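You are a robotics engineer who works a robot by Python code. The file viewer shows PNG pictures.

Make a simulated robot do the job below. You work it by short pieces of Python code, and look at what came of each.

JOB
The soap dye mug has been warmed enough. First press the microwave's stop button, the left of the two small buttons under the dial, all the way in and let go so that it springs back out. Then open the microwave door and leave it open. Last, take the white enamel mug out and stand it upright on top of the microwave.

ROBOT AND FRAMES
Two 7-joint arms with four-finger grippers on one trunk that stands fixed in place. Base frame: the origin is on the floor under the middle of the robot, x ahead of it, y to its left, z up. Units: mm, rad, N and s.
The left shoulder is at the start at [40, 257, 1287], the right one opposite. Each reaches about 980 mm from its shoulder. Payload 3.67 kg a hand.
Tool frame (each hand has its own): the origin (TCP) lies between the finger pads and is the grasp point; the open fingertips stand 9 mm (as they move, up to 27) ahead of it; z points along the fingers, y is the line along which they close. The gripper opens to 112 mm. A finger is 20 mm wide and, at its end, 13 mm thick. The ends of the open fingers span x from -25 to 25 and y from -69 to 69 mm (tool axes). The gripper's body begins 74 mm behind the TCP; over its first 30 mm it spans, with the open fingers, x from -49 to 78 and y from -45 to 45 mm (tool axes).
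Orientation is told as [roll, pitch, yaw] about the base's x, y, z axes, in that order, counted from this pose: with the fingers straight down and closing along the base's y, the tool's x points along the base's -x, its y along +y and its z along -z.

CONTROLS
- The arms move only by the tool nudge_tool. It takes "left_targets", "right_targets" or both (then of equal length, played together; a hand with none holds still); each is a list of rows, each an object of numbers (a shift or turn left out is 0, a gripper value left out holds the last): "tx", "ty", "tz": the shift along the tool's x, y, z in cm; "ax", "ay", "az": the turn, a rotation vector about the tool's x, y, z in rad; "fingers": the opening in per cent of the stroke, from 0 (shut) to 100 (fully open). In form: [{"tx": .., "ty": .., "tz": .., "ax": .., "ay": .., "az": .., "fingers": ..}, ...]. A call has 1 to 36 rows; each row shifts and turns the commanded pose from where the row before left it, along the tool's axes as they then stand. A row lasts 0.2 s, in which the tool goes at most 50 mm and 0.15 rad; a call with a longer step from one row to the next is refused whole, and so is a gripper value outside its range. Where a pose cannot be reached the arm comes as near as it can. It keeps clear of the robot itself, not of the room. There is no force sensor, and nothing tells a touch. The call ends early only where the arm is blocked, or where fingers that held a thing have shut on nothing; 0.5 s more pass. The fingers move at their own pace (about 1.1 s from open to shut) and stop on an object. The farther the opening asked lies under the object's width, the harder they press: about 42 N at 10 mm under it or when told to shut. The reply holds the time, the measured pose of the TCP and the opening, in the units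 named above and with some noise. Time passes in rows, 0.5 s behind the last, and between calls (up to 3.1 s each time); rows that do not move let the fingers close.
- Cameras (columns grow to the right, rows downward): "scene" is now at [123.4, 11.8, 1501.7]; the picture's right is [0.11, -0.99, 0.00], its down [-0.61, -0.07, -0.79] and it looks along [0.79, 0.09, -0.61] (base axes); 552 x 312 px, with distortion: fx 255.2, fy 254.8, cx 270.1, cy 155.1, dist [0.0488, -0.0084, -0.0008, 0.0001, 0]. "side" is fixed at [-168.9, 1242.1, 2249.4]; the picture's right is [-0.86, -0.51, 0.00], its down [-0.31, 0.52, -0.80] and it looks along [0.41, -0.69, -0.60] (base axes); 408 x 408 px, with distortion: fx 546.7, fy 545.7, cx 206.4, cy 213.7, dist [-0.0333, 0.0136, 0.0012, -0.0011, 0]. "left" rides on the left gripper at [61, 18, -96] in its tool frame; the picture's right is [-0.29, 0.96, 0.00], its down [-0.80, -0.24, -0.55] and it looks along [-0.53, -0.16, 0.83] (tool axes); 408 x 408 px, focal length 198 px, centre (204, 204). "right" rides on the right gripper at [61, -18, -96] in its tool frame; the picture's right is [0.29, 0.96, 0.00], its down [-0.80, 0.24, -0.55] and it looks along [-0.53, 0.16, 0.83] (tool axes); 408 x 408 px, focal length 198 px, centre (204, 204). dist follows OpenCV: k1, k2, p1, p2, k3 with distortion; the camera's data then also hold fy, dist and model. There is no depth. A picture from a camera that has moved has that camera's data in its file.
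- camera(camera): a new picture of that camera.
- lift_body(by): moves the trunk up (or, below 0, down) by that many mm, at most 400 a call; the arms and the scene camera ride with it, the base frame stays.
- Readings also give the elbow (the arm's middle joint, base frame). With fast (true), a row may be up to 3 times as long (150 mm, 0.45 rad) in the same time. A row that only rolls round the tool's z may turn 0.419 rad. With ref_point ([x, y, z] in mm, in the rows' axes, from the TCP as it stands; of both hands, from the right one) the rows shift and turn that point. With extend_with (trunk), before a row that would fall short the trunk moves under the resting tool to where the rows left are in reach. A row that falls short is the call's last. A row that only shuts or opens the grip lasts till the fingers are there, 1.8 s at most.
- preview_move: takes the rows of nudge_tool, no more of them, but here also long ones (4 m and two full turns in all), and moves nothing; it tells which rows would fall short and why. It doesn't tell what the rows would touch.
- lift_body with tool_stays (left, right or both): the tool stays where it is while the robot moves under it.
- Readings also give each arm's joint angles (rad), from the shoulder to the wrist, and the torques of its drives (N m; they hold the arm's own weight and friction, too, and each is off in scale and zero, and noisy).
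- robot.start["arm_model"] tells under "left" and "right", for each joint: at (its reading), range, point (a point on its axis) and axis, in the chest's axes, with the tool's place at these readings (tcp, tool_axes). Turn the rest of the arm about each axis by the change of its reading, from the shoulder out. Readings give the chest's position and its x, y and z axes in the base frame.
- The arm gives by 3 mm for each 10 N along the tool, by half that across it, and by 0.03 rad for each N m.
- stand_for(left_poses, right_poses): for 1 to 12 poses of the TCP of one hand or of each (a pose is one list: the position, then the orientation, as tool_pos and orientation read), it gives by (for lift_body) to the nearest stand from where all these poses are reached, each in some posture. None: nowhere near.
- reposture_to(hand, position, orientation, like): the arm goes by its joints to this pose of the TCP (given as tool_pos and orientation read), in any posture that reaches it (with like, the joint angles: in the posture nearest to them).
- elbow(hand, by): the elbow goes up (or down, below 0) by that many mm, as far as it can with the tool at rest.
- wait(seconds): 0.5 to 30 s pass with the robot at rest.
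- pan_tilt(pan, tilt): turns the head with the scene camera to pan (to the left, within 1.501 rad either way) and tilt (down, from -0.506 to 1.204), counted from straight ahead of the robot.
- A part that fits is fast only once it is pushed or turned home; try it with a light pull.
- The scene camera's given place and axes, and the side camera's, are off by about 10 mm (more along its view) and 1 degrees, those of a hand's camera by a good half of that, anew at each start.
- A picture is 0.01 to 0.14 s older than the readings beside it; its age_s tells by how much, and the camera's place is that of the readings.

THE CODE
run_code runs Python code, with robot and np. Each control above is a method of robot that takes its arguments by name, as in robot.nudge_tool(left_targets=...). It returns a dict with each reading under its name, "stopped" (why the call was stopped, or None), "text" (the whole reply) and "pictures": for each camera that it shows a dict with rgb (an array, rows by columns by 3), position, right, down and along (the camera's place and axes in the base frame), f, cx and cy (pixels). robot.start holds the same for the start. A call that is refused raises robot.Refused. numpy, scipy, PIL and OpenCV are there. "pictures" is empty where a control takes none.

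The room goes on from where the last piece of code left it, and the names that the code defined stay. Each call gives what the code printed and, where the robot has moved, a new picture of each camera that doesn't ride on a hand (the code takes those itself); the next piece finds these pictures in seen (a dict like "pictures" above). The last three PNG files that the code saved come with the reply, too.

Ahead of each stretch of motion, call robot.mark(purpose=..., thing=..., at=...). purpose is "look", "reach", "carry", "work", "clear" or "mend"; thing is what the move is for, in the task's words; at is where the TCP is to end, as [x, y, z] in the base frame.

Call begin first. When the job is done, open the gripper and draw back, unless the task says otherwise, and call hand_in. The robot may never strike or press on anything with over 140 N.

Request:
begin()

```text
The code runs in /workdir/runs/start0.
clock: 0.0
left_tool_pos: [425.6, 279.2, 1463.1]
left_orientation: [-0.001, 0.0, 0.001]
left_opening: 112.2
left_joint angles: [-0.176, 2.361, 0.796, 1.674, 2.447, -1.871, 0.649]
left_joint torques: [9.01, 7.66, 6.83, -12.09, 0.05, 0.01, -0.08]
left_elbow: [108.9, 486.7, 1544.5]
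right_tool_pos: [348.4, -52.6, 1469.2]
right_orientation: [0.0, -0.001, 0.0]
right_opening: 111.9
right_joint angles: [2.278, 0.51, -1.309, 1.702, -0.808, 2.009, -1.686]
right_joint torques: [16.92, -0.09, 7.95, -6.79, -0.14, 0.12, -0.04]
right_elbow: [280.4, -402.7, 1500.8]
trunk travel left (down, up): [-407.0, 106.0]
chest position: [3.9, 0.5, 1285.9]
chest axes: [[1.0, 0.0004, -0.0035], [-0.0004, 1.0, -0.0008], [0.0035, 0.0008, 1.0]]
head pan, tilt: [0.108, 0.653]
at 0 s; pictures: scene, side
```

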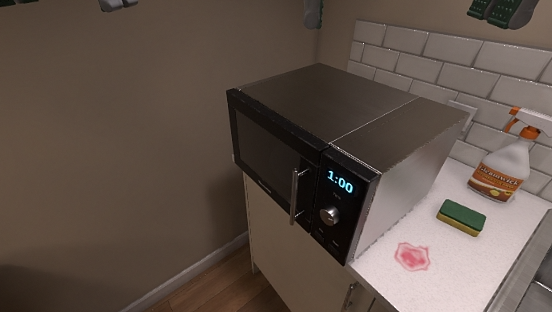

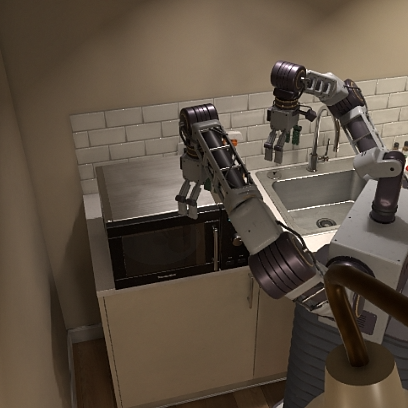

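```python
from PIL import Image
import cv2, json
S=robot.start
print(S.keys())
print(S['arm_model'])
for k,p in S['pictures'].items():
    print(k,{a:b for a,b in p.items() if a!='rgb'})
def big(p,name,s=3,box=None):
    im=Image.fromarray(np.asarray(p['rgb']).astype(np.uint8))
    if box: im=im.crop(box)
    im.resize((im.width*s,im.height*s),Image.BICUBIC).save(name)
big(S['pictures']['scene'],'a.png',3)
big(S['pictures']['side'],'b.png',3)
```

```text
dict_keys(['stopped', 'text', 'clock', 'left_tool_pos', 'left_orientation', 'left_opening', 'left_joint angles', 'left_joint torques', 'left_elbow', 'right_tool_pos', 'right_orientation', 'right_opening', 'right_joint angles', 'right_joint torques', 'right_elbow', 'trunk travel left (down, up)', 'chest position', 'chest axes', 'head pan, tilt', 'pictures', 'arm_model'])
{'left': {'at': [-0.1768, 2.36178, 0.79552, 1.67342, 2.4466, -1.87082, 0.64909], 'range': [[-1.15192, 2.96706], [-0.40143, 2.56563], [-2.56563, 2.56563], [0.03491, 2.51327], [-2.86234, 2.86234], [-2.00713, 2.00713], [-3.00197, 3.00197]], 'point': [[35.5, 180.0, 1.2], [35.5, 255.5, 1.3], [48.4, 329.6, 75.2], [103.7, 486.0, 259.7], [207.3, 433.1, 321.8], [413.6, 276.2, 403.3], [414.0, 276.2, 348.3]], 'axis': [[0.0, -1.0, -0.0008], [0.985, 0.0001, -0.1725], [-0.1227, -0.7026, -0.701], [0.6186, 0.4982, -0.6075], [-0.7594, 0.5775, -0.2998], [-0.6042, -0.7968, -0.0044], [-0.0062, -0.0009, 1.0]], 'slides': [False, False, False, False, False, False, False], 'tcp': [415.0, 276.4, 181.8], 'tool_axes': [[-1.0, -0.0004, -0.0062], [-0.0004, 1.0, 0.0009], [0.0062, 0.0009, -1.0]]}, 'right': {'at': [2.27835, 0.51033, -1.3083, 1.70082, -0.80721, 2.00922, -1.68512], 'range': [[-1.15192, 2.96706], [-0.40143, 2.56563], [-2.56563, 2.56563], [0.03491, 2.51327], [-2.86234, 2.86234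], [-2.00713, 2.00713], [-3.00197, 3.00197]], 'point': [[35.5, -182.1, 0.9], [35.5, -257.6, 0.8], [105.2, -309.1, 60.8], [273.9, -402.2, 217.2], [308.8, -299.4, 292.2], [336.1, -55.3, 408.2], [336.5, -55.2, 353.2]], 'axis': [[0.0, -1.0, -0.0008], [0.6527, 0.0006, -0.7576], [0.6611, -0.4889, 0.5691], [-0.7264, -0.227, 0.6488], [0.1007, 0.8986, 0.4271], [-0.9934, 0.1143, -0.0064], [0.0067, 0.0022, -1.0]], 'slides': [False, False, False, False, False, False, False], 'tcp': [337.6, -54.8, 186.7], 'tool_axes': [[-1.0, 0.0002, -0.0067], [0.0002, 1.0, 0.0022], [0.0067, 0.0022, -1.0]]}}
scene {'position': array([ 123.4,   11.8, 1501.7]), 'right': array([ 1.078e-01, -9.942e-01,  4.000e-04]), 'down': array([-0.6069, -0.0661, -0.792 ]), 'along': array([ 0.7874,  0.0851, -0.6105]), 'f': 255.2, 'cx': 270.1, 'cy': 155.1, 'fy': 254.8, 'dist': array([ 0.0488, -0.0084, -0.0008,  0.0001,  0.    ]), 'model': 'radial', 'age_s': 0.023}
right {'position': array([ 287.5,  -68.8, 1567.2]), 'right': array([-0.288 ,  0.9576,  0.001 ]), 'down': array([0.798 , 0.2394, 0.5531]), 'along': array([ 0.5293,  0.1602, -0.8332]), 'f': 197.6, 'cx': 204.0, 'cy': 204.0, 'age_s': 0.04}
left {'position': array([ 364.6,  298.7, 1559.3]), 'right': array([ 0.2869,  0.958 , -0.0017]), 'down': array([ 0.7979, -0.2379,  0.554 ]), 'along': array([ 0.5304, -0.1602, -0.8325]), 'f': 197.6, 'cx': 204.0, 'cy': 204.0, 'age_s': 0.017}
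side {'position': array([-168.9, 1242.1, 2249.4]), 'right': array([-0.8599, -0.5105,  0.    ]), 'down': array([-0.3065,  0.5164, -0.7996]), 'along': array([ 0.4082, -0.6876, -0.6005]), 'f': 546.7, 'cx': 206.4, 'cy': 213.7, 'fy': 545.7, 'dist': array([-0.0333,  0.0136,  0.0012, -0.0011,  0.    ]), 'model': 'radial', 'age_s': 0.028}
at 0 s; pictures: a.png, b.png
```

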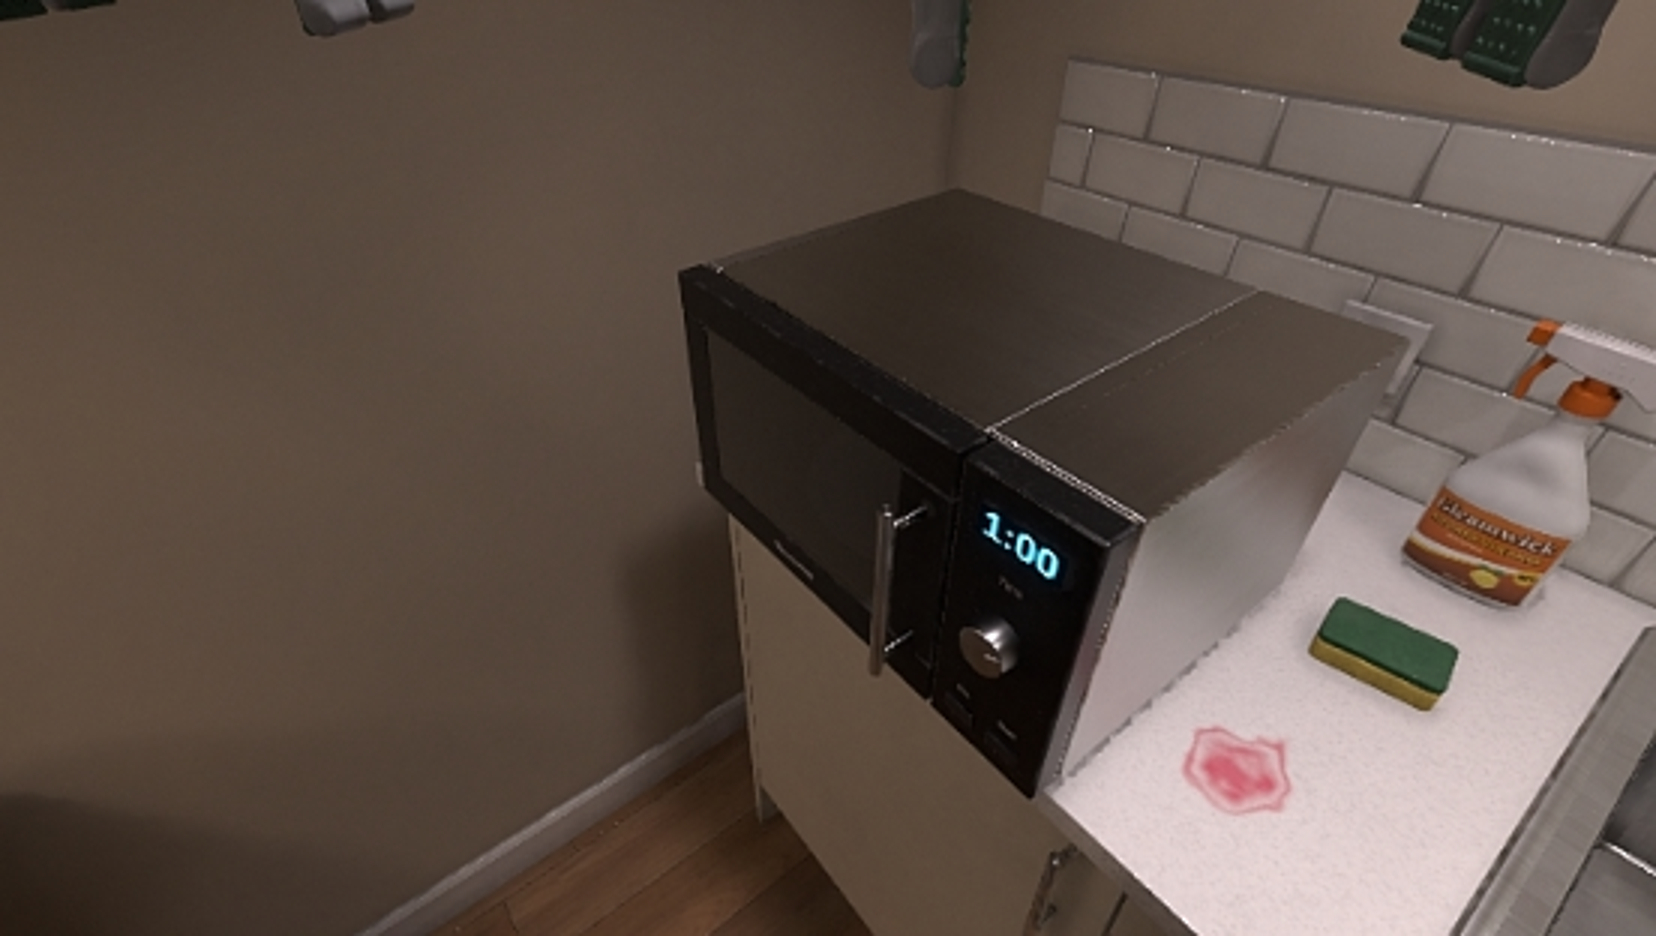

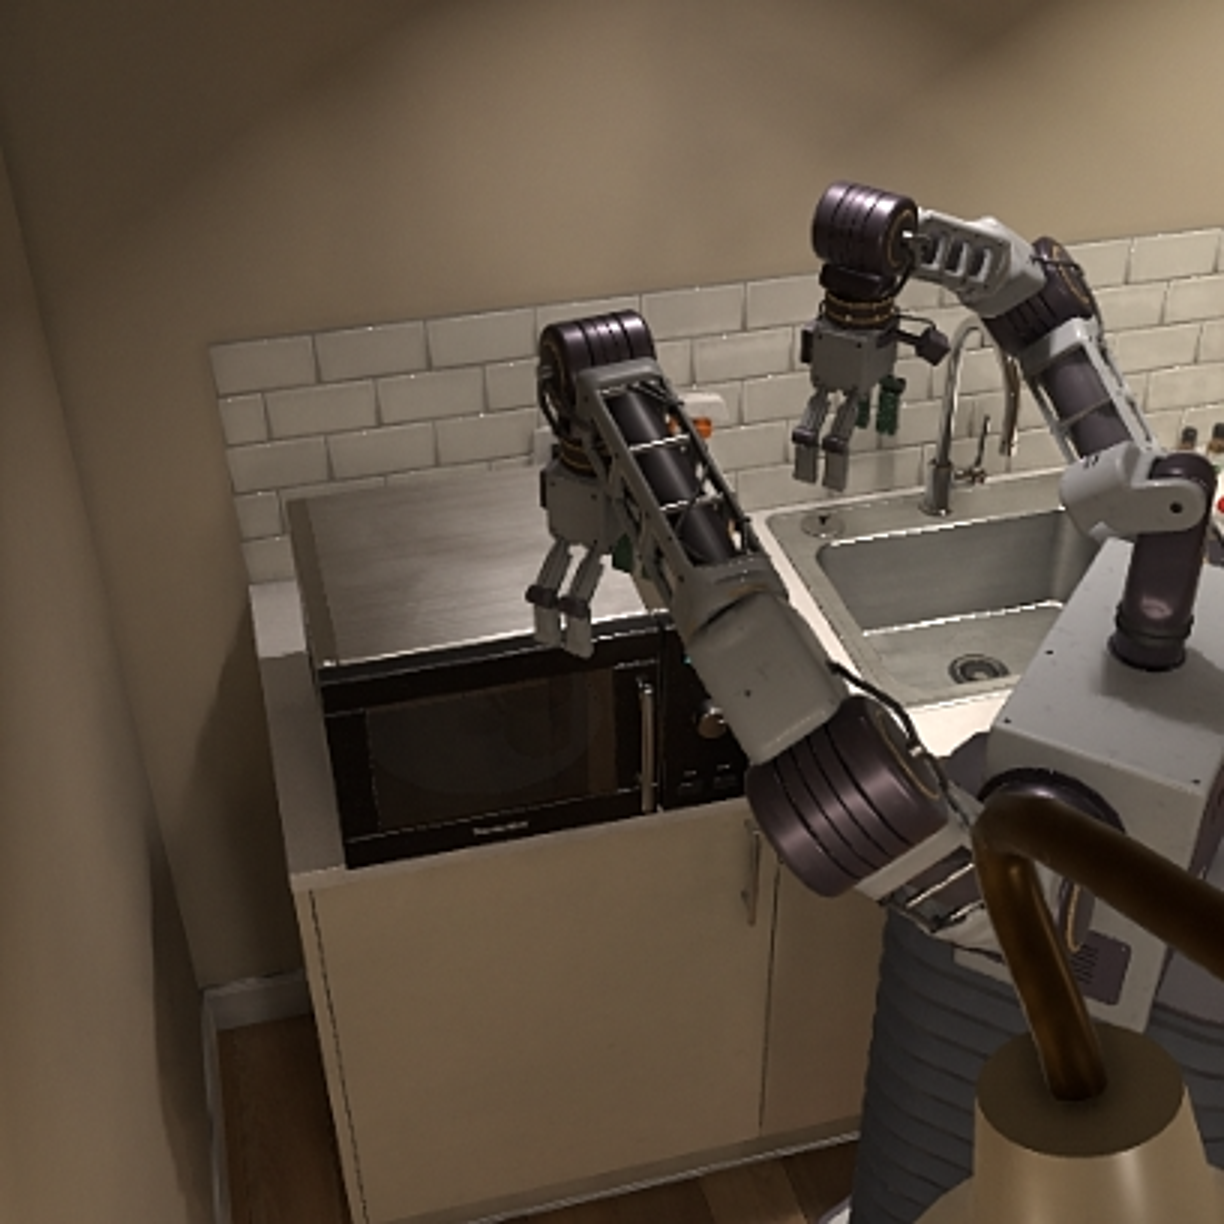

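```python
P0=S['pictures']
big(P0['left'],'a.png',3)
big(P0['right'],'b.png',3)
```

```text
at 0 s; pictures: a.png, b.png
```

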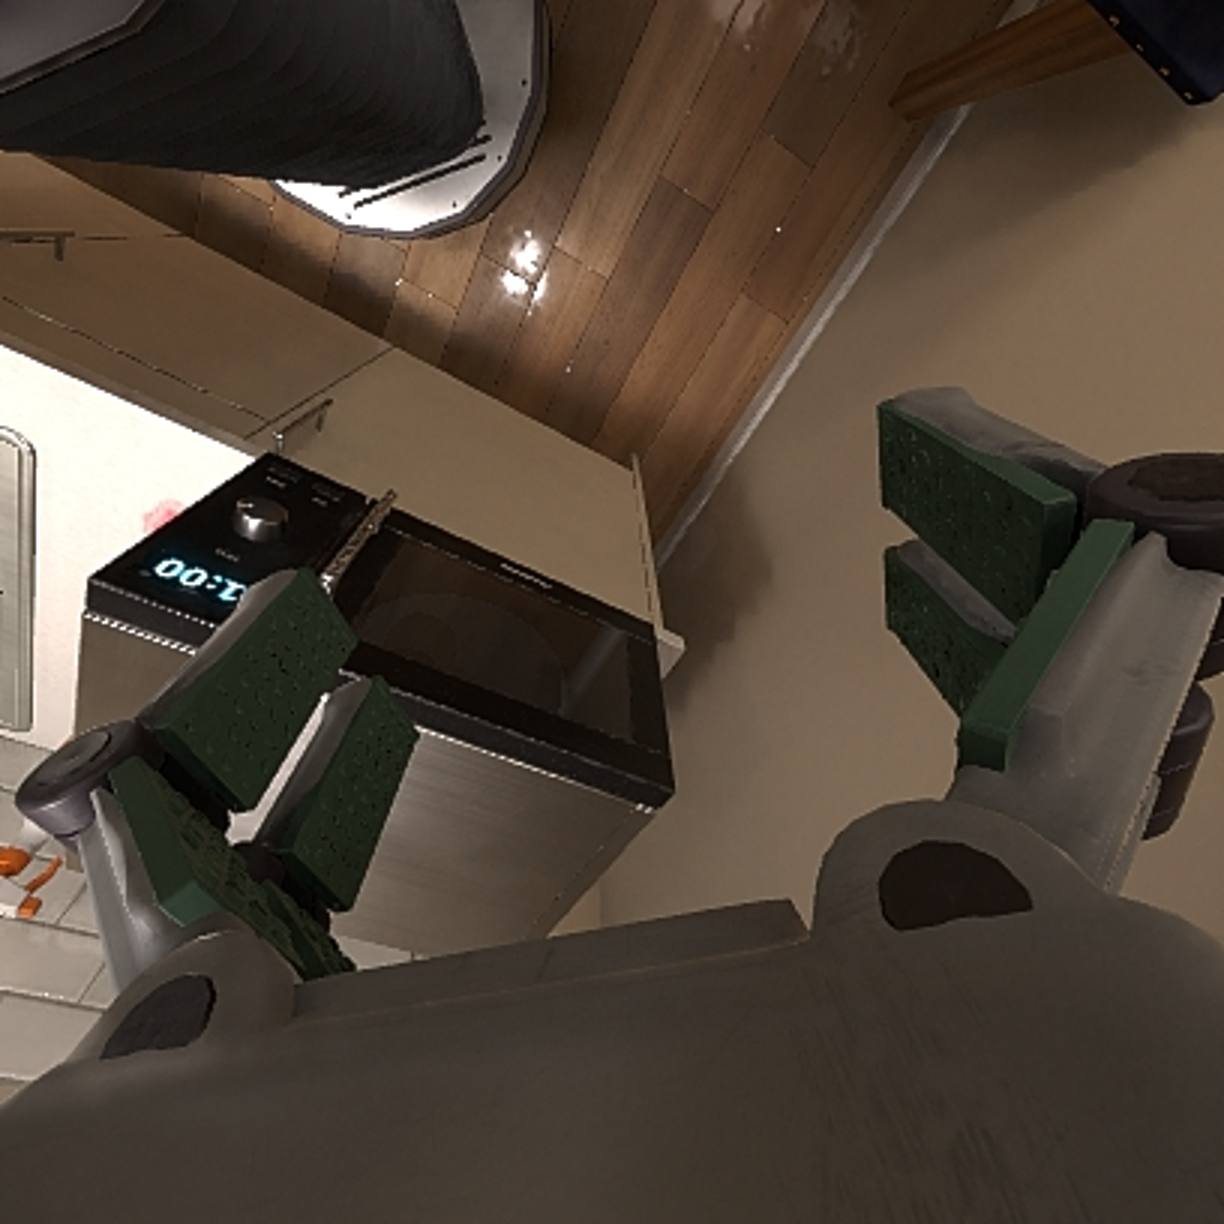

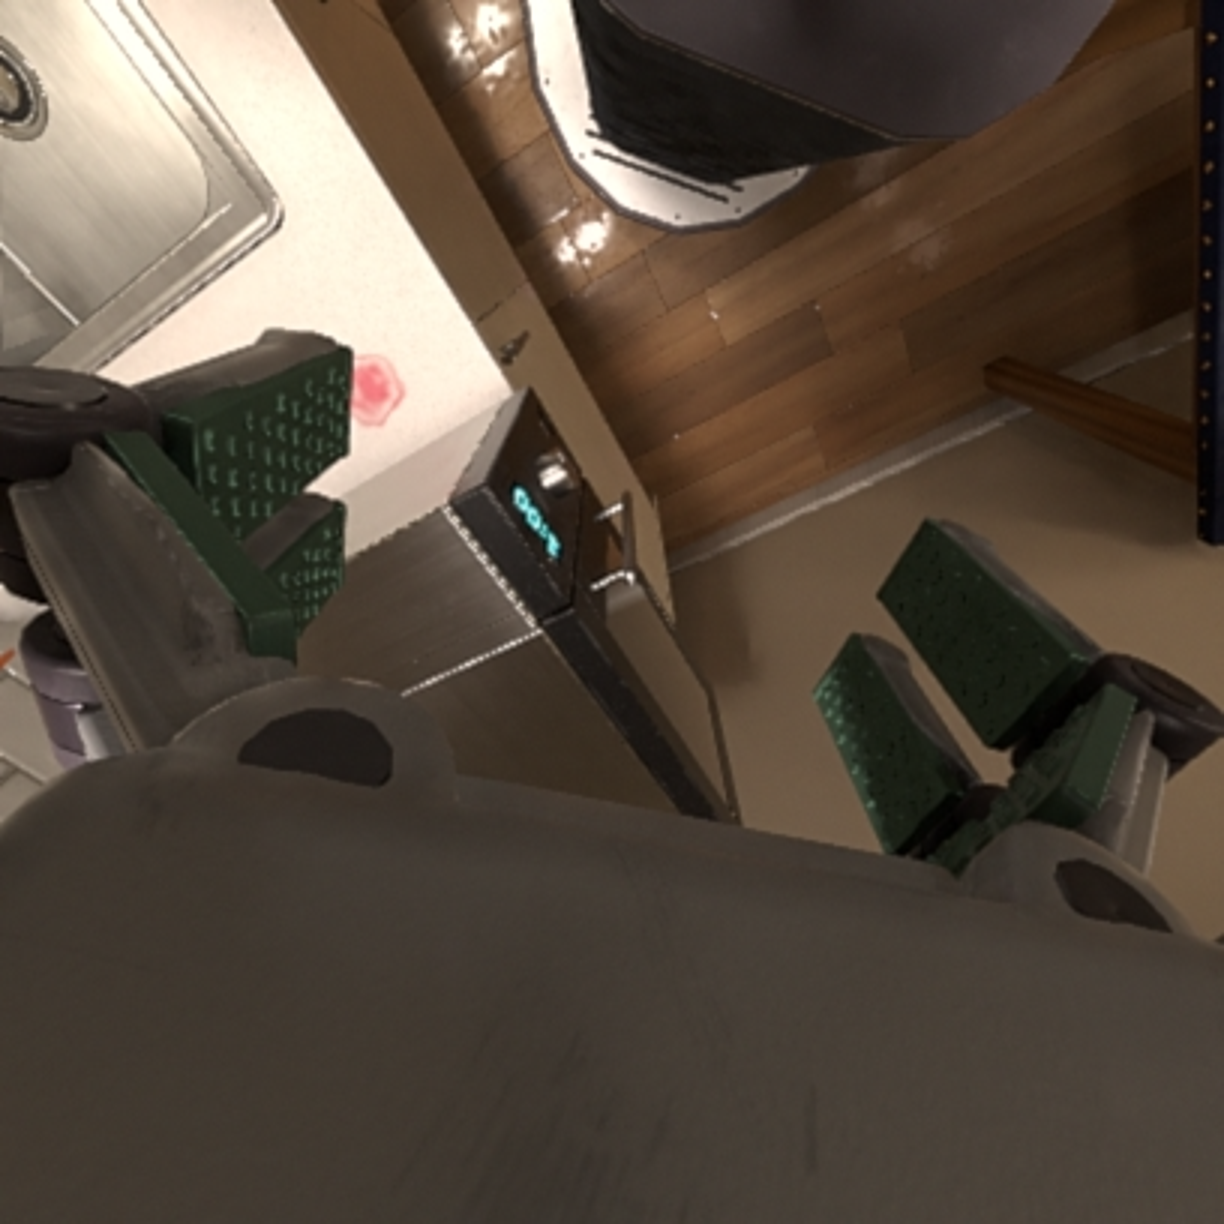

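```python
from scipy.spatial.transform import Rotation as Rot
from scipy.optimize import least_squares
np.set_printoptions(precision=3,suppress=True,linewidth=150)
def Kd(p):
    K=np.array([[p['f'],0,p['cx']],[0,p.get('fy',p['f']),p['cy']],[0,0,1.]])
    return K,np.array(p.get('dist',np.zeros(5)),float)
def Rc(p): return np.array([p['right'],p['down'],p['along']],float)
def ray(p,uv):
    K,d=Kd(p)
    n=cv2.undistortPoints(np.array([[uv]],float),K,d)[0,0]
    v=Rc(p).T@np.array([n[0],n[1],1]); return np.array(p['position'],float),v/np.linalg.norm(v)
def proj(p,X):
    X=np.atleast_2d(np.array(X,float)); K,d=Kd(p)
    c=(X-np.array(p['position']))@Rc(p).T
    return cv2.projectPoints(c,np.zeros(3),np.zeros(3),K,d)[0][:,0]
def tri(obs):
    A=np.zeros((3,3));b=np.zeros(3)
    rs=[ray(p,uv) for p,uv in obs]
    for o,v in rs:
        M=np.eye(3)-np.outer(v,v);A+=M;b+=M@o
    X=np.linalg.solve(A,b)
    return X,[round(float(np.linalg.norm(np.cross(X-o,v))),1) for o,v in rs]
def onplane(p,uv,pt,n):
    o,v=ray(p,uv); n=np.array(n,float);return o+v*((np.array(pt)-o)@n)/(v@n)
pts={'FTR':dict(scene=(1110,545),left=(90,578),right=(487,486)),
'FBR':dict(scene=(1033,797),left=(272,452),right=(529,387)),
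'FTL':dict(scene=(679,272),left=(674,790),side=(320,685)),
'FBL':dict(scene=(705,487),left=(655,625),side=(348,868)),
'dial':dict(scene=(983,652),left=(260,510),side=(712,722)),
'Htop':dict(scene=(886,508),right=(632,578),side=(647,685),left=(328,578)),
'Hbot':dict(scene=(876,673),right=(627,495),left=(392,493),side=(648,812)),
'BTL':dict(scene=(957,188),side=(287,500)),
'stop':dict(scene=(958,714),left=(328,492),side=(690,790)),
'start':dict(scene=(1000,750),left=(284,472),side=(724,784)),
}
T={}
for k,d in pts.items():
    T[k],r=tri([(P0[c],np.array(uv)/3) for c,uv in d.items()]);print(k,T[k],r)
def crop(p,name,box,s,g=1.0):
    a=(np.asarray(p['rgb'])/255.)**g*255
    im=Image.fromarray(a.astype(np.uint8)).crop(box)
    im.resize((im.width*s,im.height*s),Image.BICUBIC).save(name)
crop(P0['scene'],'a.png',(280,140,400,280),8,.55)
crop(P0['left'],'b.png',(20,140,160,230),9,.55)
crop(P0['side'],'c.png',(95,195,265,300),8,.55)
```

```text
FTR [ 454.797 -112.275 1201.46 ] [8.9, 6.0, 9.2]
FBR [ 455.478 -115.435  933.397] [9.5, 5.6, 9.2]
FTL [ 812.385  223.729 1179.933] [14.9, 5.0, 19.1]
FBL [816.002 221.351 901.732] [15.8, 3.7, 19.0]
dial [ 488.872  -73.976 1045.821] [8.9, 7.1, 12.5]
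Htop [ 526.42    12.541 1143.558] [13.8, 9.0, 11.9, 6.0]
Hbot [527.497   9.989 957.253] [14.3, 10.8, 9.9, 15.8]
BTL [1081.21   -53.433 1179.424] [20.1, 20.1]
stop [517.536 -73.235 928.08 ] [9.0, 8.5, 13.6]
start [ 485.337 -104.589  929.631] [9.8, 9.8, 14.0]
at 0 s; pictures: a.png, b.png, c.png
```

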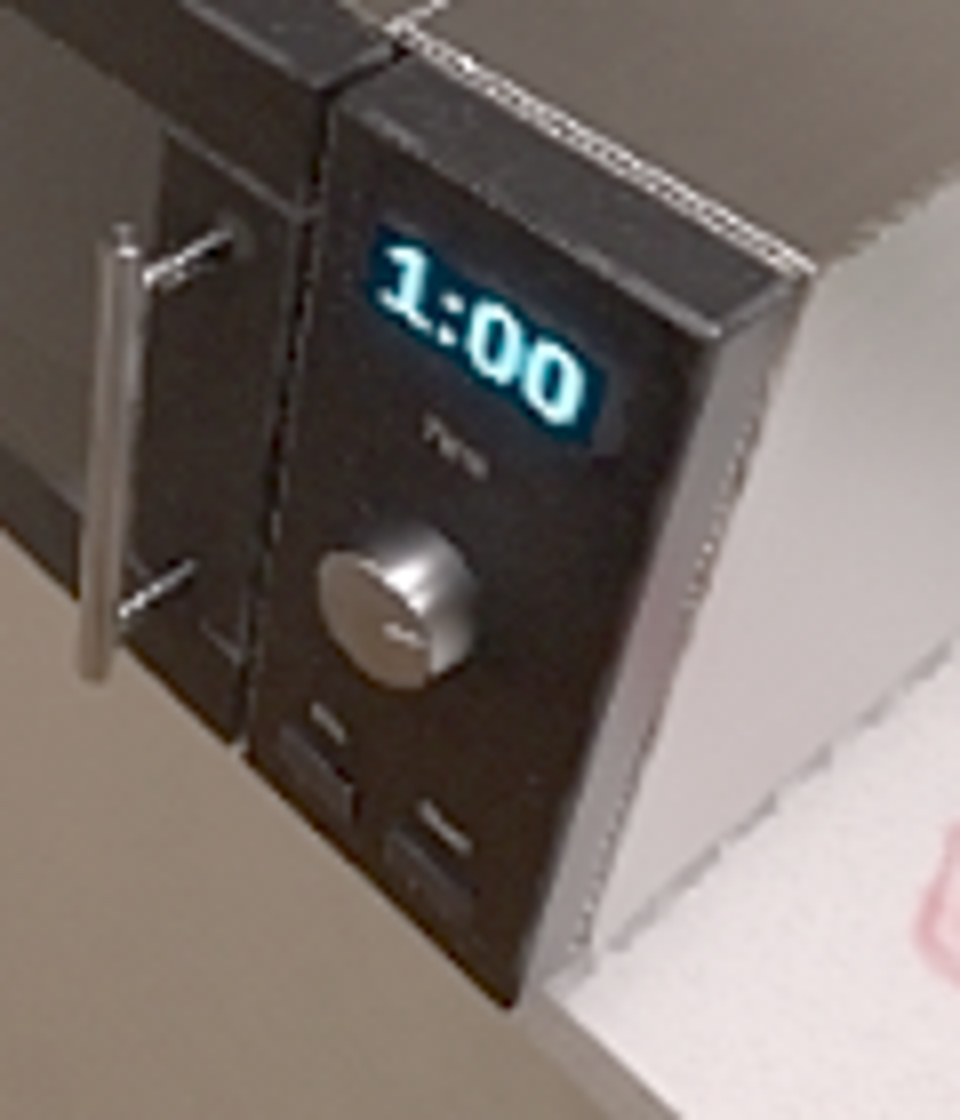

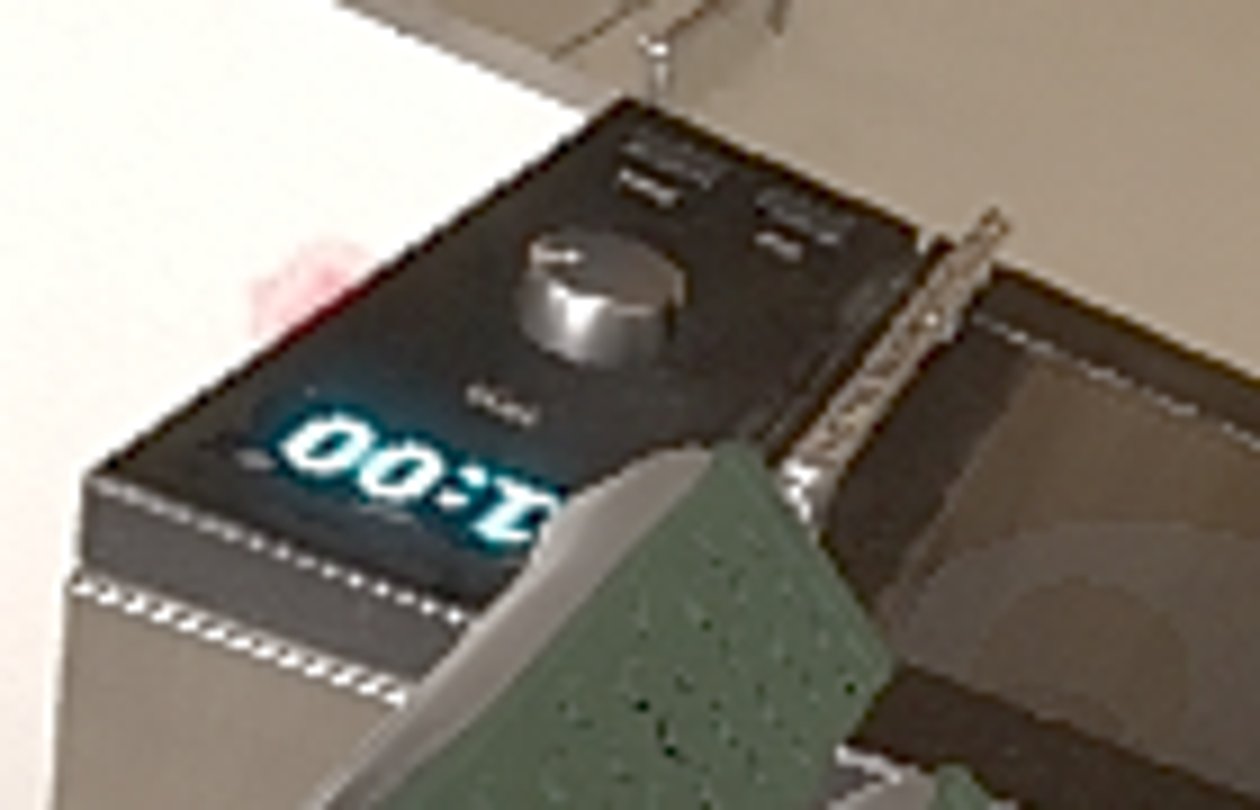

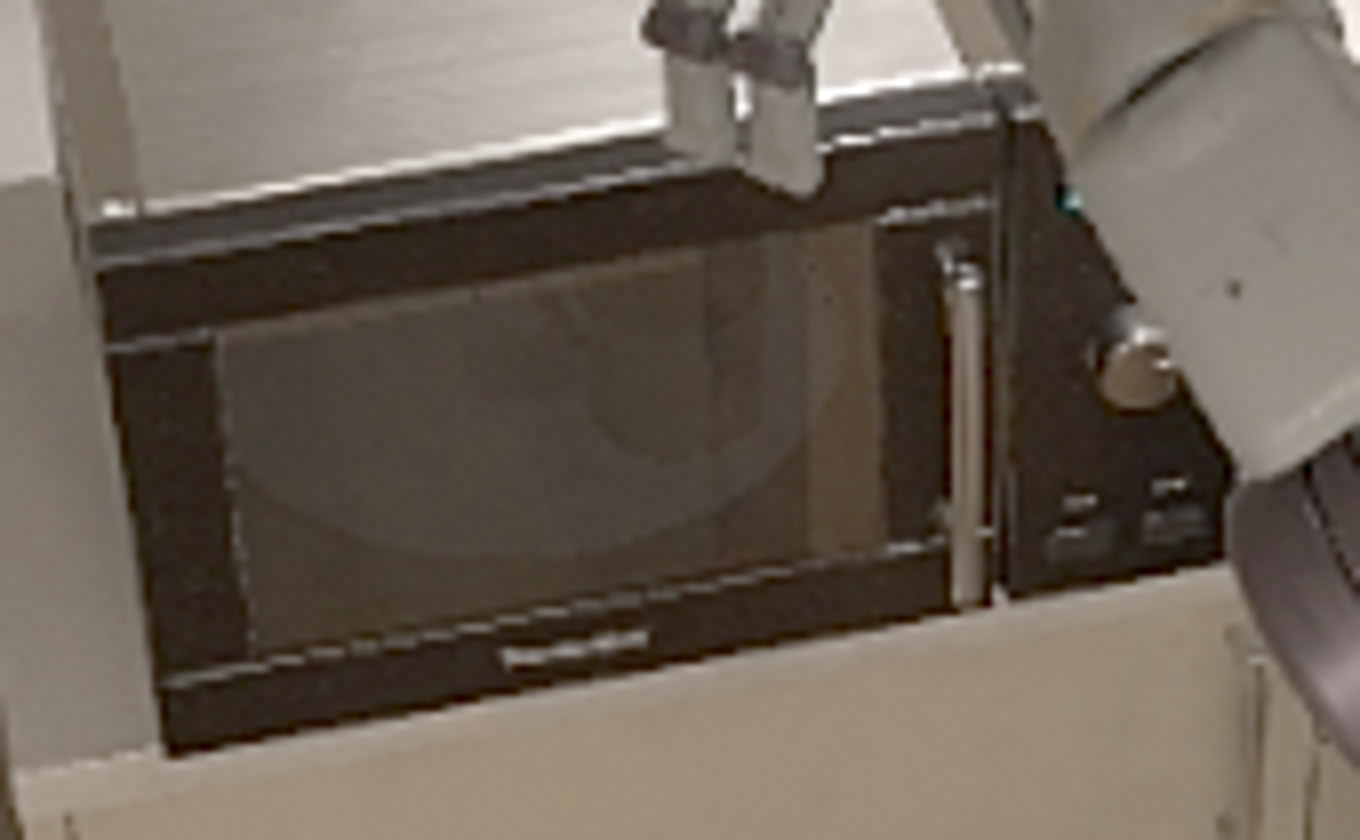

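```python
def avg(cam,n=6):
    ps=[robot.camera(camera=cam)['pictures'][cam] for i in range(n)]
    p=dict(ps[-1]); p['rgb']=np.mean([np.asarray(q['rgb'],float) for q in ps],0)
    for k in ['position','right','down','along']: p[k]=np.mean([q[k] for q in ps],0)
    return p
A0={c:avg(c,5) for c in ['scene','side','left','right']}
r=robot.camera(camera='left');print(r['text'])
R0=np.diag([-1.,1,-1])
def Rtool(o): return Rot.from_euler('xyz',o).as_matrix()@R0
def ori(R): return Rot.from_matrix(R@R0.T).as_euler('xyz')
from PIL import ImageDraw
def view(p,name,box=None,s=3,g=1.0,pts=None,lines=None,grid=0):
    a=(np.clip(np.asarray(p['rgb'],float),0,255)/255.)**g*255
    if box is None: box=(0,0,a.shape[1],a.shape[0])
    im=Image.fromarray(a.astype(np.uint8)).crop(box)
    im=im.resize((im.width*s,im.height*s),Image.BICUBIC);d=ImageDraw.Draw(im)
    if pts is not None:
        for u in proj(p,pts):
            x,y=(u-np.array(box[:2]))*s; d.ellipse([x-3,y-3,x+3,y+3],outline=(255,0,0))
    if lines is not None:
        for L in lines:
            L=np.array(L,float);Q=np.vstack([np.linspace(L[i],L[i+1],8) for i in range(len(L)-1)])
            u=(proj(p,Q)-np.array(box[:2]))*s; d.line([tuple(q) for q in u],fill=(0,255,0))
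    im.save(name)
tips=np.array([[x,y,9] for y in(-56,56) for x in(25,5,-5,-25)],float)
W={h:np.array(S[h+'_tool_pos'])+tips@Rtool(S[h+'_orientation']).T for h in('left','right')}
view(A0['left'],'a.png',(60,110,360,270),5,.6,W['left'])
view(A0['right'],'b.png',(60,100,360,260),5,.6,W['right'])
view(A0['scene'],'c.png',None,3,.6,np.vstack([W['left'],W['right']]))
```

```text
taken
at 0 s; pictures: a.png, b.png, c.png
```

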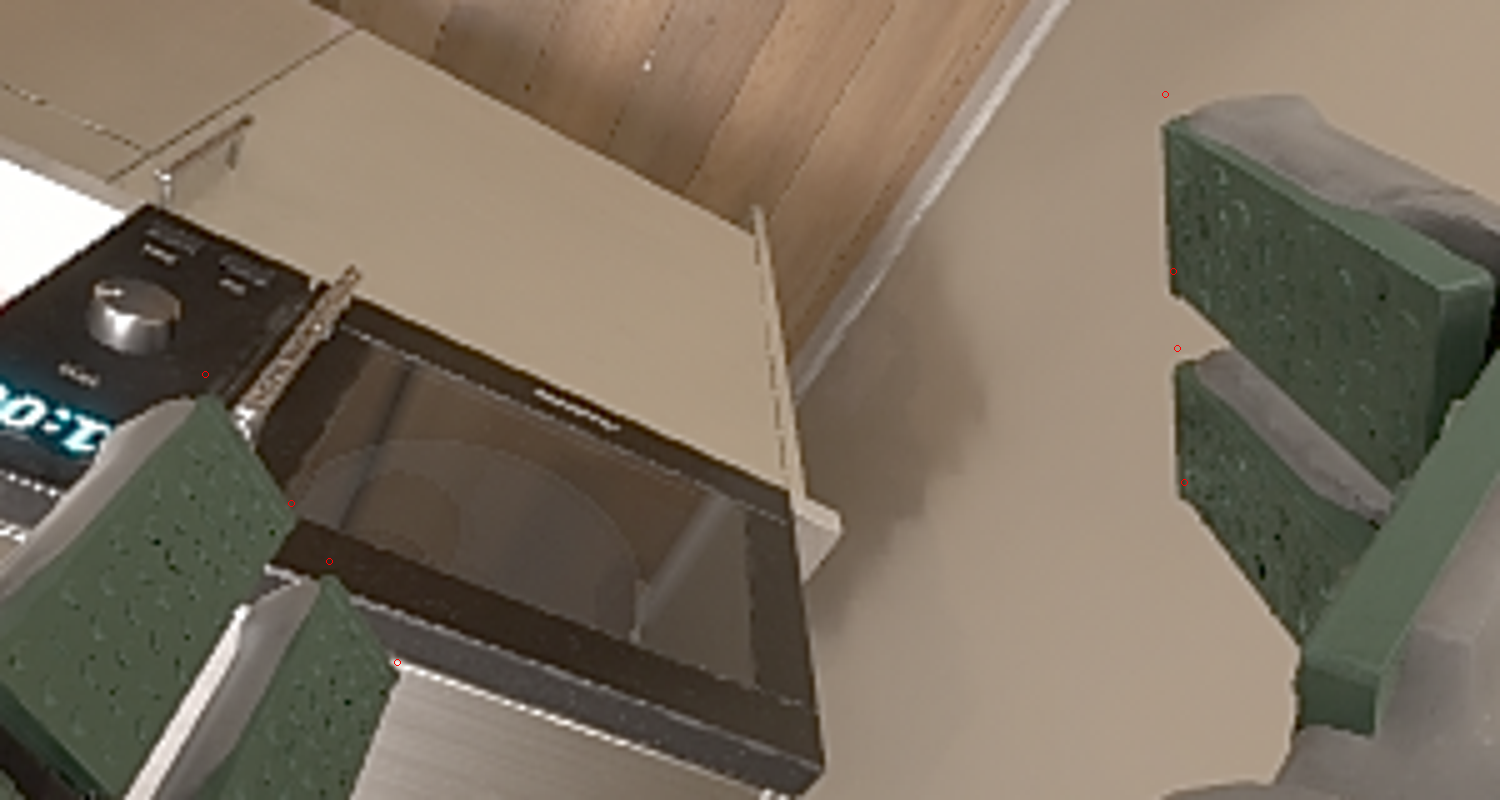

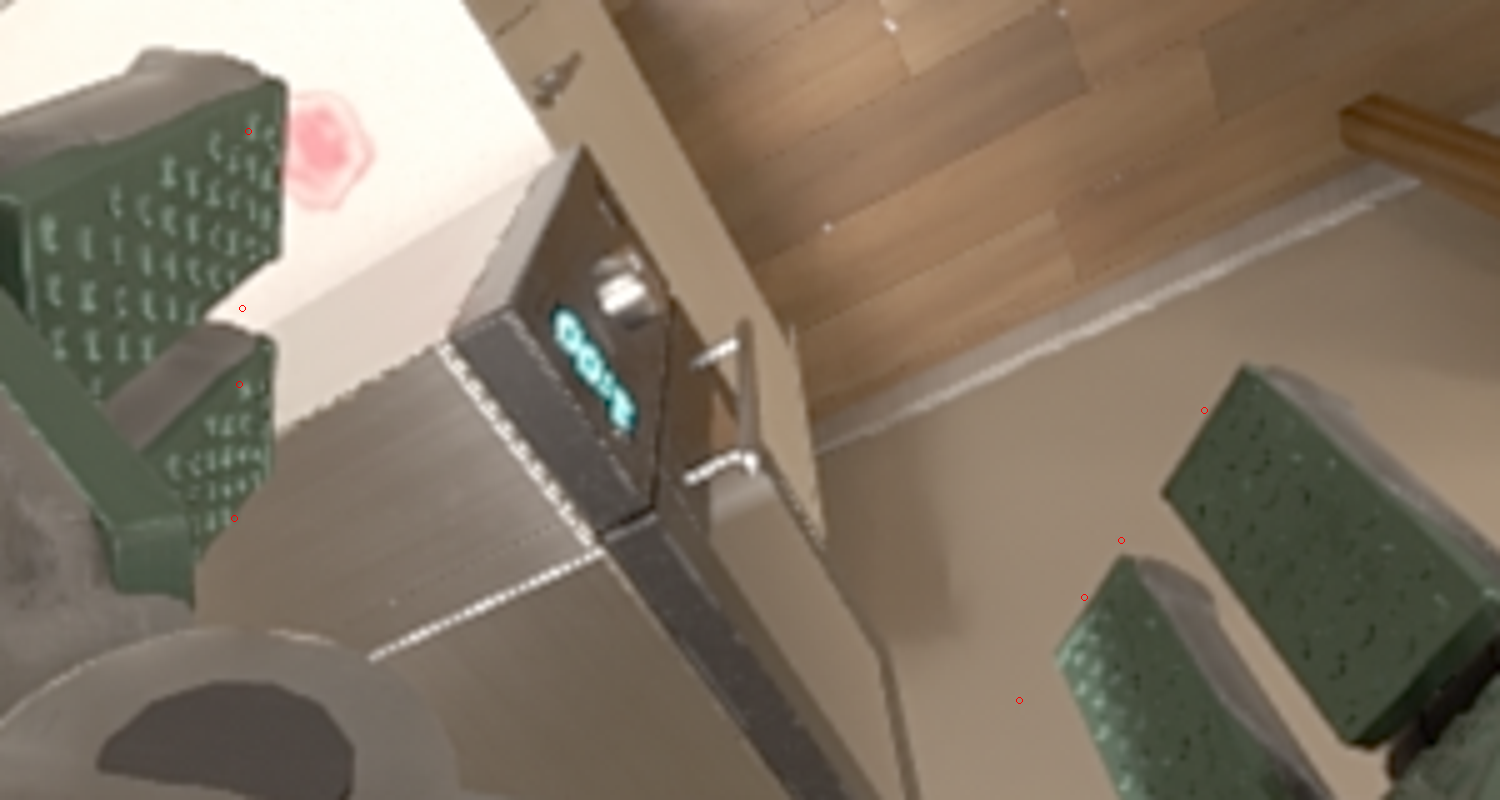

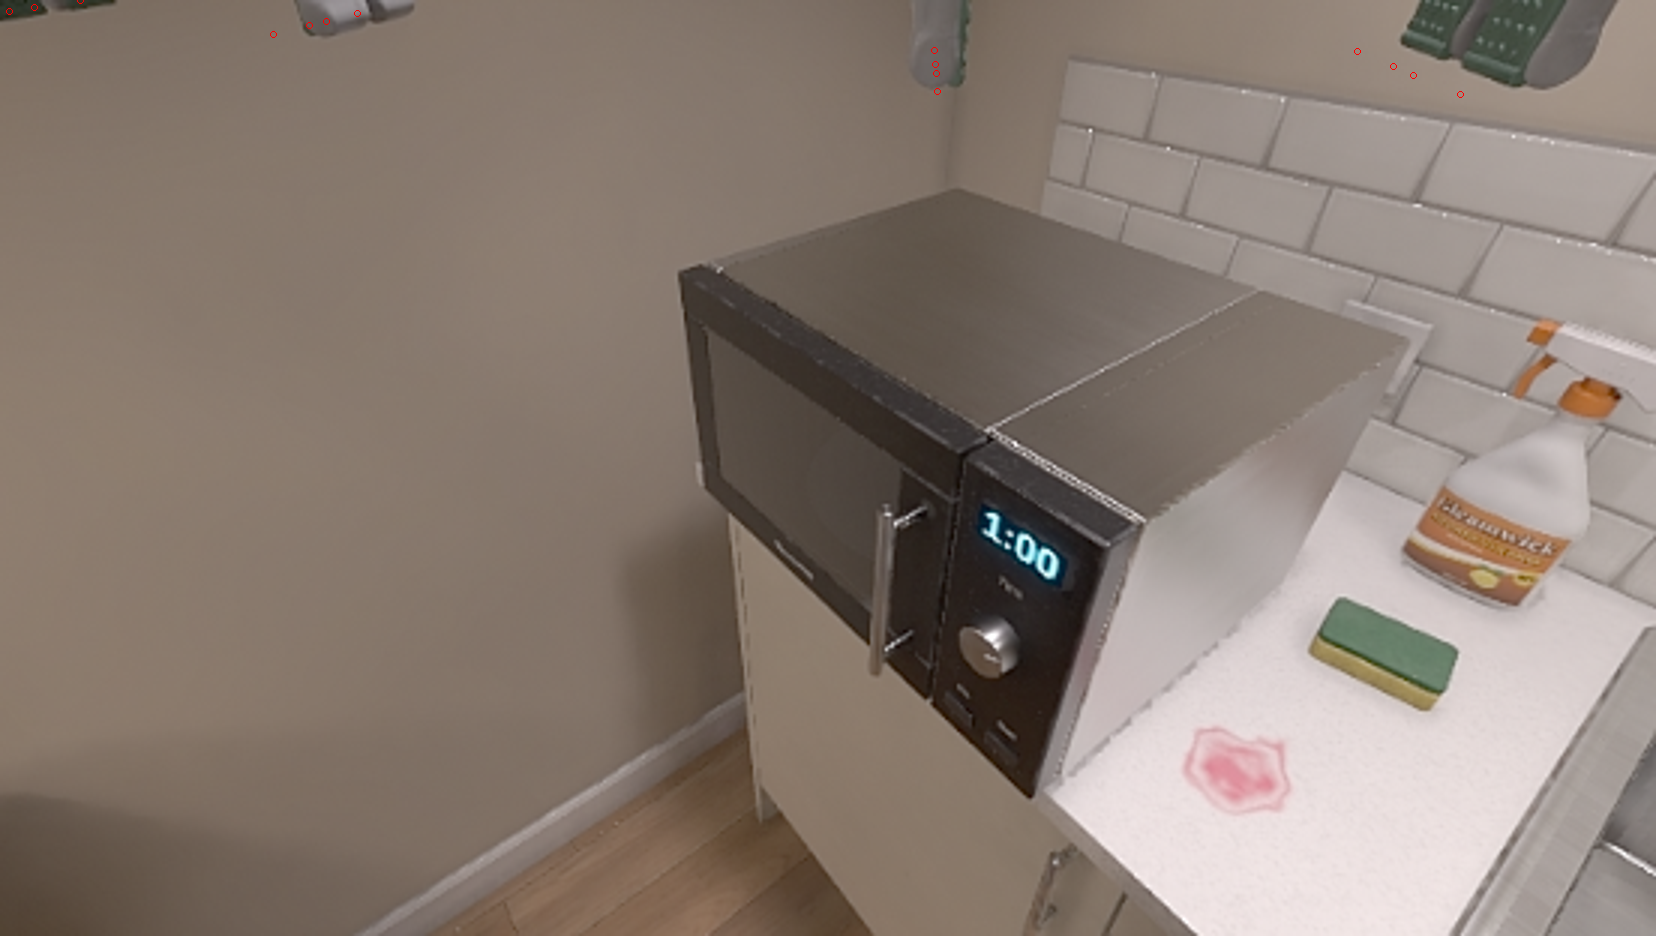

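```python
# views: name -> (picture, camera id)
V={c+'0':(A0[c],c) for c in A0}
OBS=[] # (view, point name, uv, sigma)
def add(v,box,s,d,sig=0.6):
    for k,uv in d.items(): OBS.append((v,k,np.array(uv)/s+np.array(box),sig))
FIX={}
for h in W:
    for i in range(8): FIX[h[0]+str(i)]=W[h][i]
add('left0',(60,110),5,dict(l0=(207,397),l1=(298,522),l2=(332,577),l3=(398,674),l4=(1163,123),l5=(1171,293),l6=(1176,365),l7=(1181,495)),1.5)
add('right0',(60,100),5,dict(r0=(287,83),r1=(280,257),r2=(276,338),r3=(272,470),r4=(1245,366),r5=(1161,494),r6=(1122,555),r7=(1056,657)),1.5)
add('scene0',(0,0),3,dict(r0=(1523,86),r1=(1464,68),r2=(1446,58),r3=(1402,42),r4=(963,84)),1.5)
add('scene0',(0,0),3,dict(FTR=(1110,545),FBR=(1033,798),FTL=(679,272),FBL=(705,487),BTL=(957,188),BTR=(1410,338),Htop=(886,510),Hbot=(876,672),ST=(963,457),SB=(930,702),t0=(1068,59),t1=(1160,74),t2=(1286,96),t3=(1451,124),foot=(762,823),ch=(1055,858),logo=(794,560),dial=(981,652),lstop=(963,691),lstart=(1007,730),ltime=(1010,588),z2=(1048,565),z1=(1025,549)))
add('left0',(20,140),9,dict(FTR=(88,474),FBR=(627,95),SB=(925,238),Htop=(797,478),Hbot=(995,215),lstop=(779,244),lstart=(648,186),ltime=(503,404),dial=(607,272),z2=(323,443),z1=(395,472)))
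add('left0',(60,110),5,dict(FTL=(824,768),FBL=(790,492),foot=(757,207),ch=(164,180),logo=(577,410),cc=(842,530)))
add('right0',(60,100),5,dict(FTR=(509,310),FBR=(582,145),ST=(652,512),Htop=(752,464),Hbot=(745,324),ch=(543,97),foot=(792,325)))
add('side0',(95,195),8,dict(FTL=(96,268),FBL=(167,757),ST=(1006,117),SB=(1000,602),Htop=(966,275),Hbot=(966,600),logo=(576,648),dial=(1137,377),lstop=(1080,502),lstart=(1170,486)))
add('side0',(0,0),3,dict(BTL=(287,500),t0=(209,346),t1=(313,335),t2=(426,321),t3=(535,309),ch=(755,830),cc=(290,876)))
PAR=dict(ox=455,oy=-113,yaw=0.755,zb=920,zt=1195,W=490,D=380,su=125,hu=137,hn=42,ht=1143,hb=957,
 logo_u=300,logo_z=930,dial_u=60,dial_n=20,dial_z=1040,lstop_u=85,lstart_u=35,l_z=970,ltime_u=60,ltime_z=1100,z2_u=35,z1_u=55,z_z=1140,
 fx=850,fy=250,tz=1300,tn=-600,t0=560,t1=410,t2=260,t3=110,chx=430,chy=-130,chz=830,ccx=860,ccy=260,ccz=900)
for c in A0:
    for i in range(6): PAR[c+str(i)]=0.
def M(q,u,n,z):
    c,s=np.cos(q['yaw']),np.sin(q['yaw'])
    return np.array([q['ox']+u*c-n*s,q['oy']+u*s+n*c,z])
def model0(q):
    m=lambda *a:M(q,*a)
    d=dict(FTR=m(0,0,q['zt']),FBR=m(0,0,q['zb']),FTL=m(q['W'],0,q['zt']),FBL=m(q['W'],0,q['zb']),BTL=m(q['W'],-q['D'],q['zt']),BTR=m(0,-q['D'],q['zt']),
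     ST=m(q['su'],0,q['zt']),SB=m(q['su'],0,q['zb']),Htop=m(q['hu'],q['hn'],q['ht']),Hbot=m(q['hu'],q['hn'],q['hb']),logo=m(q['logo_u'],0,q['logo_z']),
     dial=m(q['dial_u'],q['dial_n'],q['dial_z']),lstop=m(q['lstop_u'],0,q['l_z']),lstart=m(q['lstart_u'],0,q['l_z']),ltime=m(q['ltime_u'],0,q['ltime_z']),
     z2=m(q['z2_u'],0,q['z_z']),z1=m(q['z1_u'],0,q['z_z']),foot=np.array([q['fx'],q['fy'],0]),ch=np.array([q['chx'],q['chy'],q['chz']]),cc=np.array([q['ccx'],q['ccy'],q['ccz']]))
    for i in range(4): d['t%d'%i]=m(q['t%d'%i],q['tn'],q['tz'])
    d.update(FIX); return d
model=model0
def corr(p,c,q=None):
    q=q or Q
    x=np.array([q[c+str(i)] for i in range(6)]); R=Rc(p); o=dict(p)
    o['position']=np.array(p['position'])+R.T@x[:3]
    R2=Rot.from_rotvec(x[3:]).as_matrix().T@R
    o['right'],o['down'],o['along']=R2
    return o
PRI=dict(scene=[7,7,12,.012,.012,.012],side=[7,7,12,.012,.012,.012],left=[4,4,6,.007,.007,.007],right=[4,4,6,.007,.007,.007])
def solve(show=True):
    global Q
    keys=list(PAR)
    def res(x):
        q=dict(zip(keys,x)); m=model(q); out=[]
        for v,(p,c) in V.items():
            ob=[o for o in OBS if o[0]==v]
            if not ob: continue
            u=proj(corr(p,c,q),[m[o[1]] for o in ob])
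            out+=list(((u-np.array([o[2] for o in ob]))/np.array([o[3] for o in ob])[:,None]).ravel())
        for c in PRI: out+=[q[c+str(i)]/PRI[c][i] for i in range(6)]
        return np.array(out)
    s=least_squares(res,[PAR[k] for k in keys],loss='soft_l1',f_scale=1.5,x_scale='jac')
    Q=dict(zip(keys,s.x));PAR.update(Q)
    sd=np.sqrt(np.diag(np.linalg.pinv(s.jac.T@s.jac)))
    if show:
        print('; '.join('%s %.3f±%.3f'%(k,Q[k],e) if abs(e)<.1 else '%s %.1f±%.1f'%(k,Q[k],e) for k,e in zip(keys,sd)))
        m=model(Q)
        for o in OBS:
            e=proj(corr(*V[o[0]]),m[o[1]])[0]-o[2]
            if np.linalg.norm(e)>1.0: print(o[0],o[1],e)
solve()
```

```text
ox 459.7±1.7; oy -108.7±1.2; yaw 0.789±0.004; zb 932.2±3.4; zt 1198.4±1.9; W 480.2±2.4; D 382.4±3.3; su 108.9±1.1; hu 136.3±1.1; hn 39.5±1.2; ht 1152.0±2.3; hb 974.7±3.4; logo_u 302.1±2.1; logo_z 951.2±3.6; dial_u 54.0±1.2; dial_n 19.4±1.9; dial_z 1067.1±3.2; lstop_u 75.0±1.3; lstart_u 31.4±1.2; l_z 983.2±3.1; ltime_u 53.7±1.2; ltime_z 1119.2±2.5; z2_u 30.8±1.2; z1_u 48.4±1.3; z_z 1159.6±2.0; fx 887.1±5.3; fy 223.9±5.0; tz 1293.9±3.0; tn -637.3±6.1; t0 544.9±4.2; t1 410.2±3.5; t2 260.1±2.9; t3 108.2±2.1; chx 462.3±2.7; chy -144.7±2.5; chz 842.9±5.4; ccx 861.6±5.4; ccy 261.6±3.7; ccz 912.3±6.3; scene0 -0.6±1.5; scene1 -0.9±1.0; scene2 3.6±1.3; scene3 -0.002±0.002; scene4 -0.024±0.004; scene5 -0.008±0.003; side0 -0.4±6.0; side1 -4.8±6.2; side2 4.2±7.7; side3 0.009±0.003; side4 -0.002±0.003; side5 0.007±0.003; left0 -1.9±0.7; left1 -2.0±0.5; left2 -1.0±0.7; left3 0.001±0.003; left4 0.012±0.004; left5 0.002±0.003; right0 -4.6±0.6; right1 4.7±0.6; right2 0.5±0.7; right3 -0.007±0.003; right4 -0.001±0.004; right5 0.004±0.004
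left0 l0 [ 0.53  -0.874]
right0 r0 [ 0.414 -1.418]
right0 r3 [-0.546  1.331]
scene0 r0 [-2.057 -0.19 ]
scene0 FBR [-1.073  0.005]
right0 ch [0.682 0.871]
right0 foot [-1.278 -0.813]
at 0 s; pictures: none, as the robot has not moved
```

```python
def m2b(u,n,z): return M(Q,u,n,z)
def b2m(X):
    c,s=np.cos(Q['yaw']),np.sin(Q['yaw']);d=np.array(X)[...,:2]-[Q['ox'],Q['oy']]
    return np.stack([d@[c,s],d@[-s,c],np.array(X)[...,2]],-1)
def axes():
    c,s=np.cos(Q['yaw']),np.sin(Q['yaw']);return np.array([c,s,0]),np.array([-s,c,0]),np.array([0,0,1.])
U,N,Z=axes()
def rect(p,f,ar,br,s=4,g=.6,step=10):
    # f(a,b)->base point; a along columns, b along rows
    a=np.linspace(ar[0],ar[1],int(abs(ar[1]-ar[0])*s));b=np.linspace(br[0],br[1],int(abs(br[1]-br[0])*s))
    o=f(0,0);da=f(1,0)-o;db=f(0,1)-o
    X=o+a[None,:,None]*da+b[:,None,None]*db
    u=proj(p,X.reshape(-1,3)).reshape(len(b),len(a),2).astype(np.float32)-.5
    im=cv2.remap(np.asarray(p['rgb'],np.float32),u[...,0],u[...,1],cv2.INTER_CUBIC)
    im=Image.fromarray(((np.clip(im,0,255)/255)**g*255).astype(np.uint8));d=ImageDraw.Draw(im)
    for t in range(int(np.ceil(min(ar)/step))*step,int(max(ar))+1,step):
        x=abs(t-ar[0])*s;d.line([x,0,x,6],fill='yellow');d.text((x+2,6),str(t),fill='yellow')
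    for t in range(int(np.ceil(min(br)/step))*step,int(max(br))+1,step):
        y=abs(t-br[0])*s;d.line([0,y,6,y],fill='yellow');d.text((8,y-5),str(t),fill='yellow')
    return im
def hcat(ims,name):
    o=Image.new('RGB',(sum(i.width for i in ims),max(i.height for i in ims)));x=0
    for i in ims:o.paste(i,(x,0));x+=i.width
    o.save(name)
C={c:corr(A0[c],c) for c in A0}
hcat([rect(C[c],lambda a,b:m2b(a,3,b),(120,-10),(1100,920),4,.5) for c in('scene','left','side')],'a.png')
hcat([rect(C[c],lambda a,b:m2b(a,b,965),(480,80),(-330,20),2,.45,20) for c in('left','side')],'b.png')
for c,uv in [('side',(215,1030)),('side',(222,1200)),('left',(700,480)),('left',(900,165)),('scene',(420,935)),('scene',(740,725)),('left',(898,110)),('right',(990,372))]:
    X=onplane(C[c],np.array(uv)/3,[0,0,0],Z);print(c,X,b2m(X))
print(b2m(np.array([40,257,1287.])),b2m(np.array([40,-257,1287.])),b2m(np.array([0,0,0.])))
```

```text
side [1428.233  -38.111    0.   ] [ 732.219 -637.848    0.   ]
side [1184.027  219.677    0.   ] [ 743.221 -282.925    0.   ]
left [1011.016  375.215    0.   ] [731.781 -50.559   0.   ]
left [447.709 921.566   0.   ] [722.883 734.129   0.   ]
scene [617.779 785.089   0.   ] [745.783 517.275   0.   ]
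scene [1094.079  310.245    0.   ] [ 744.163 -155.284    0.   ]
left [354.189 919.668   0.   ] [655.668 799.181   0.   ]
right [340.859 936.981   0.   ] [658.569 820.837   0.   ]
[ -36.04   555.492 1287.   ] [-400.922  193.474 1287.   ] [-246.653  402.878    0.   ]
at 0 s; pictures: a.png, b.png
```

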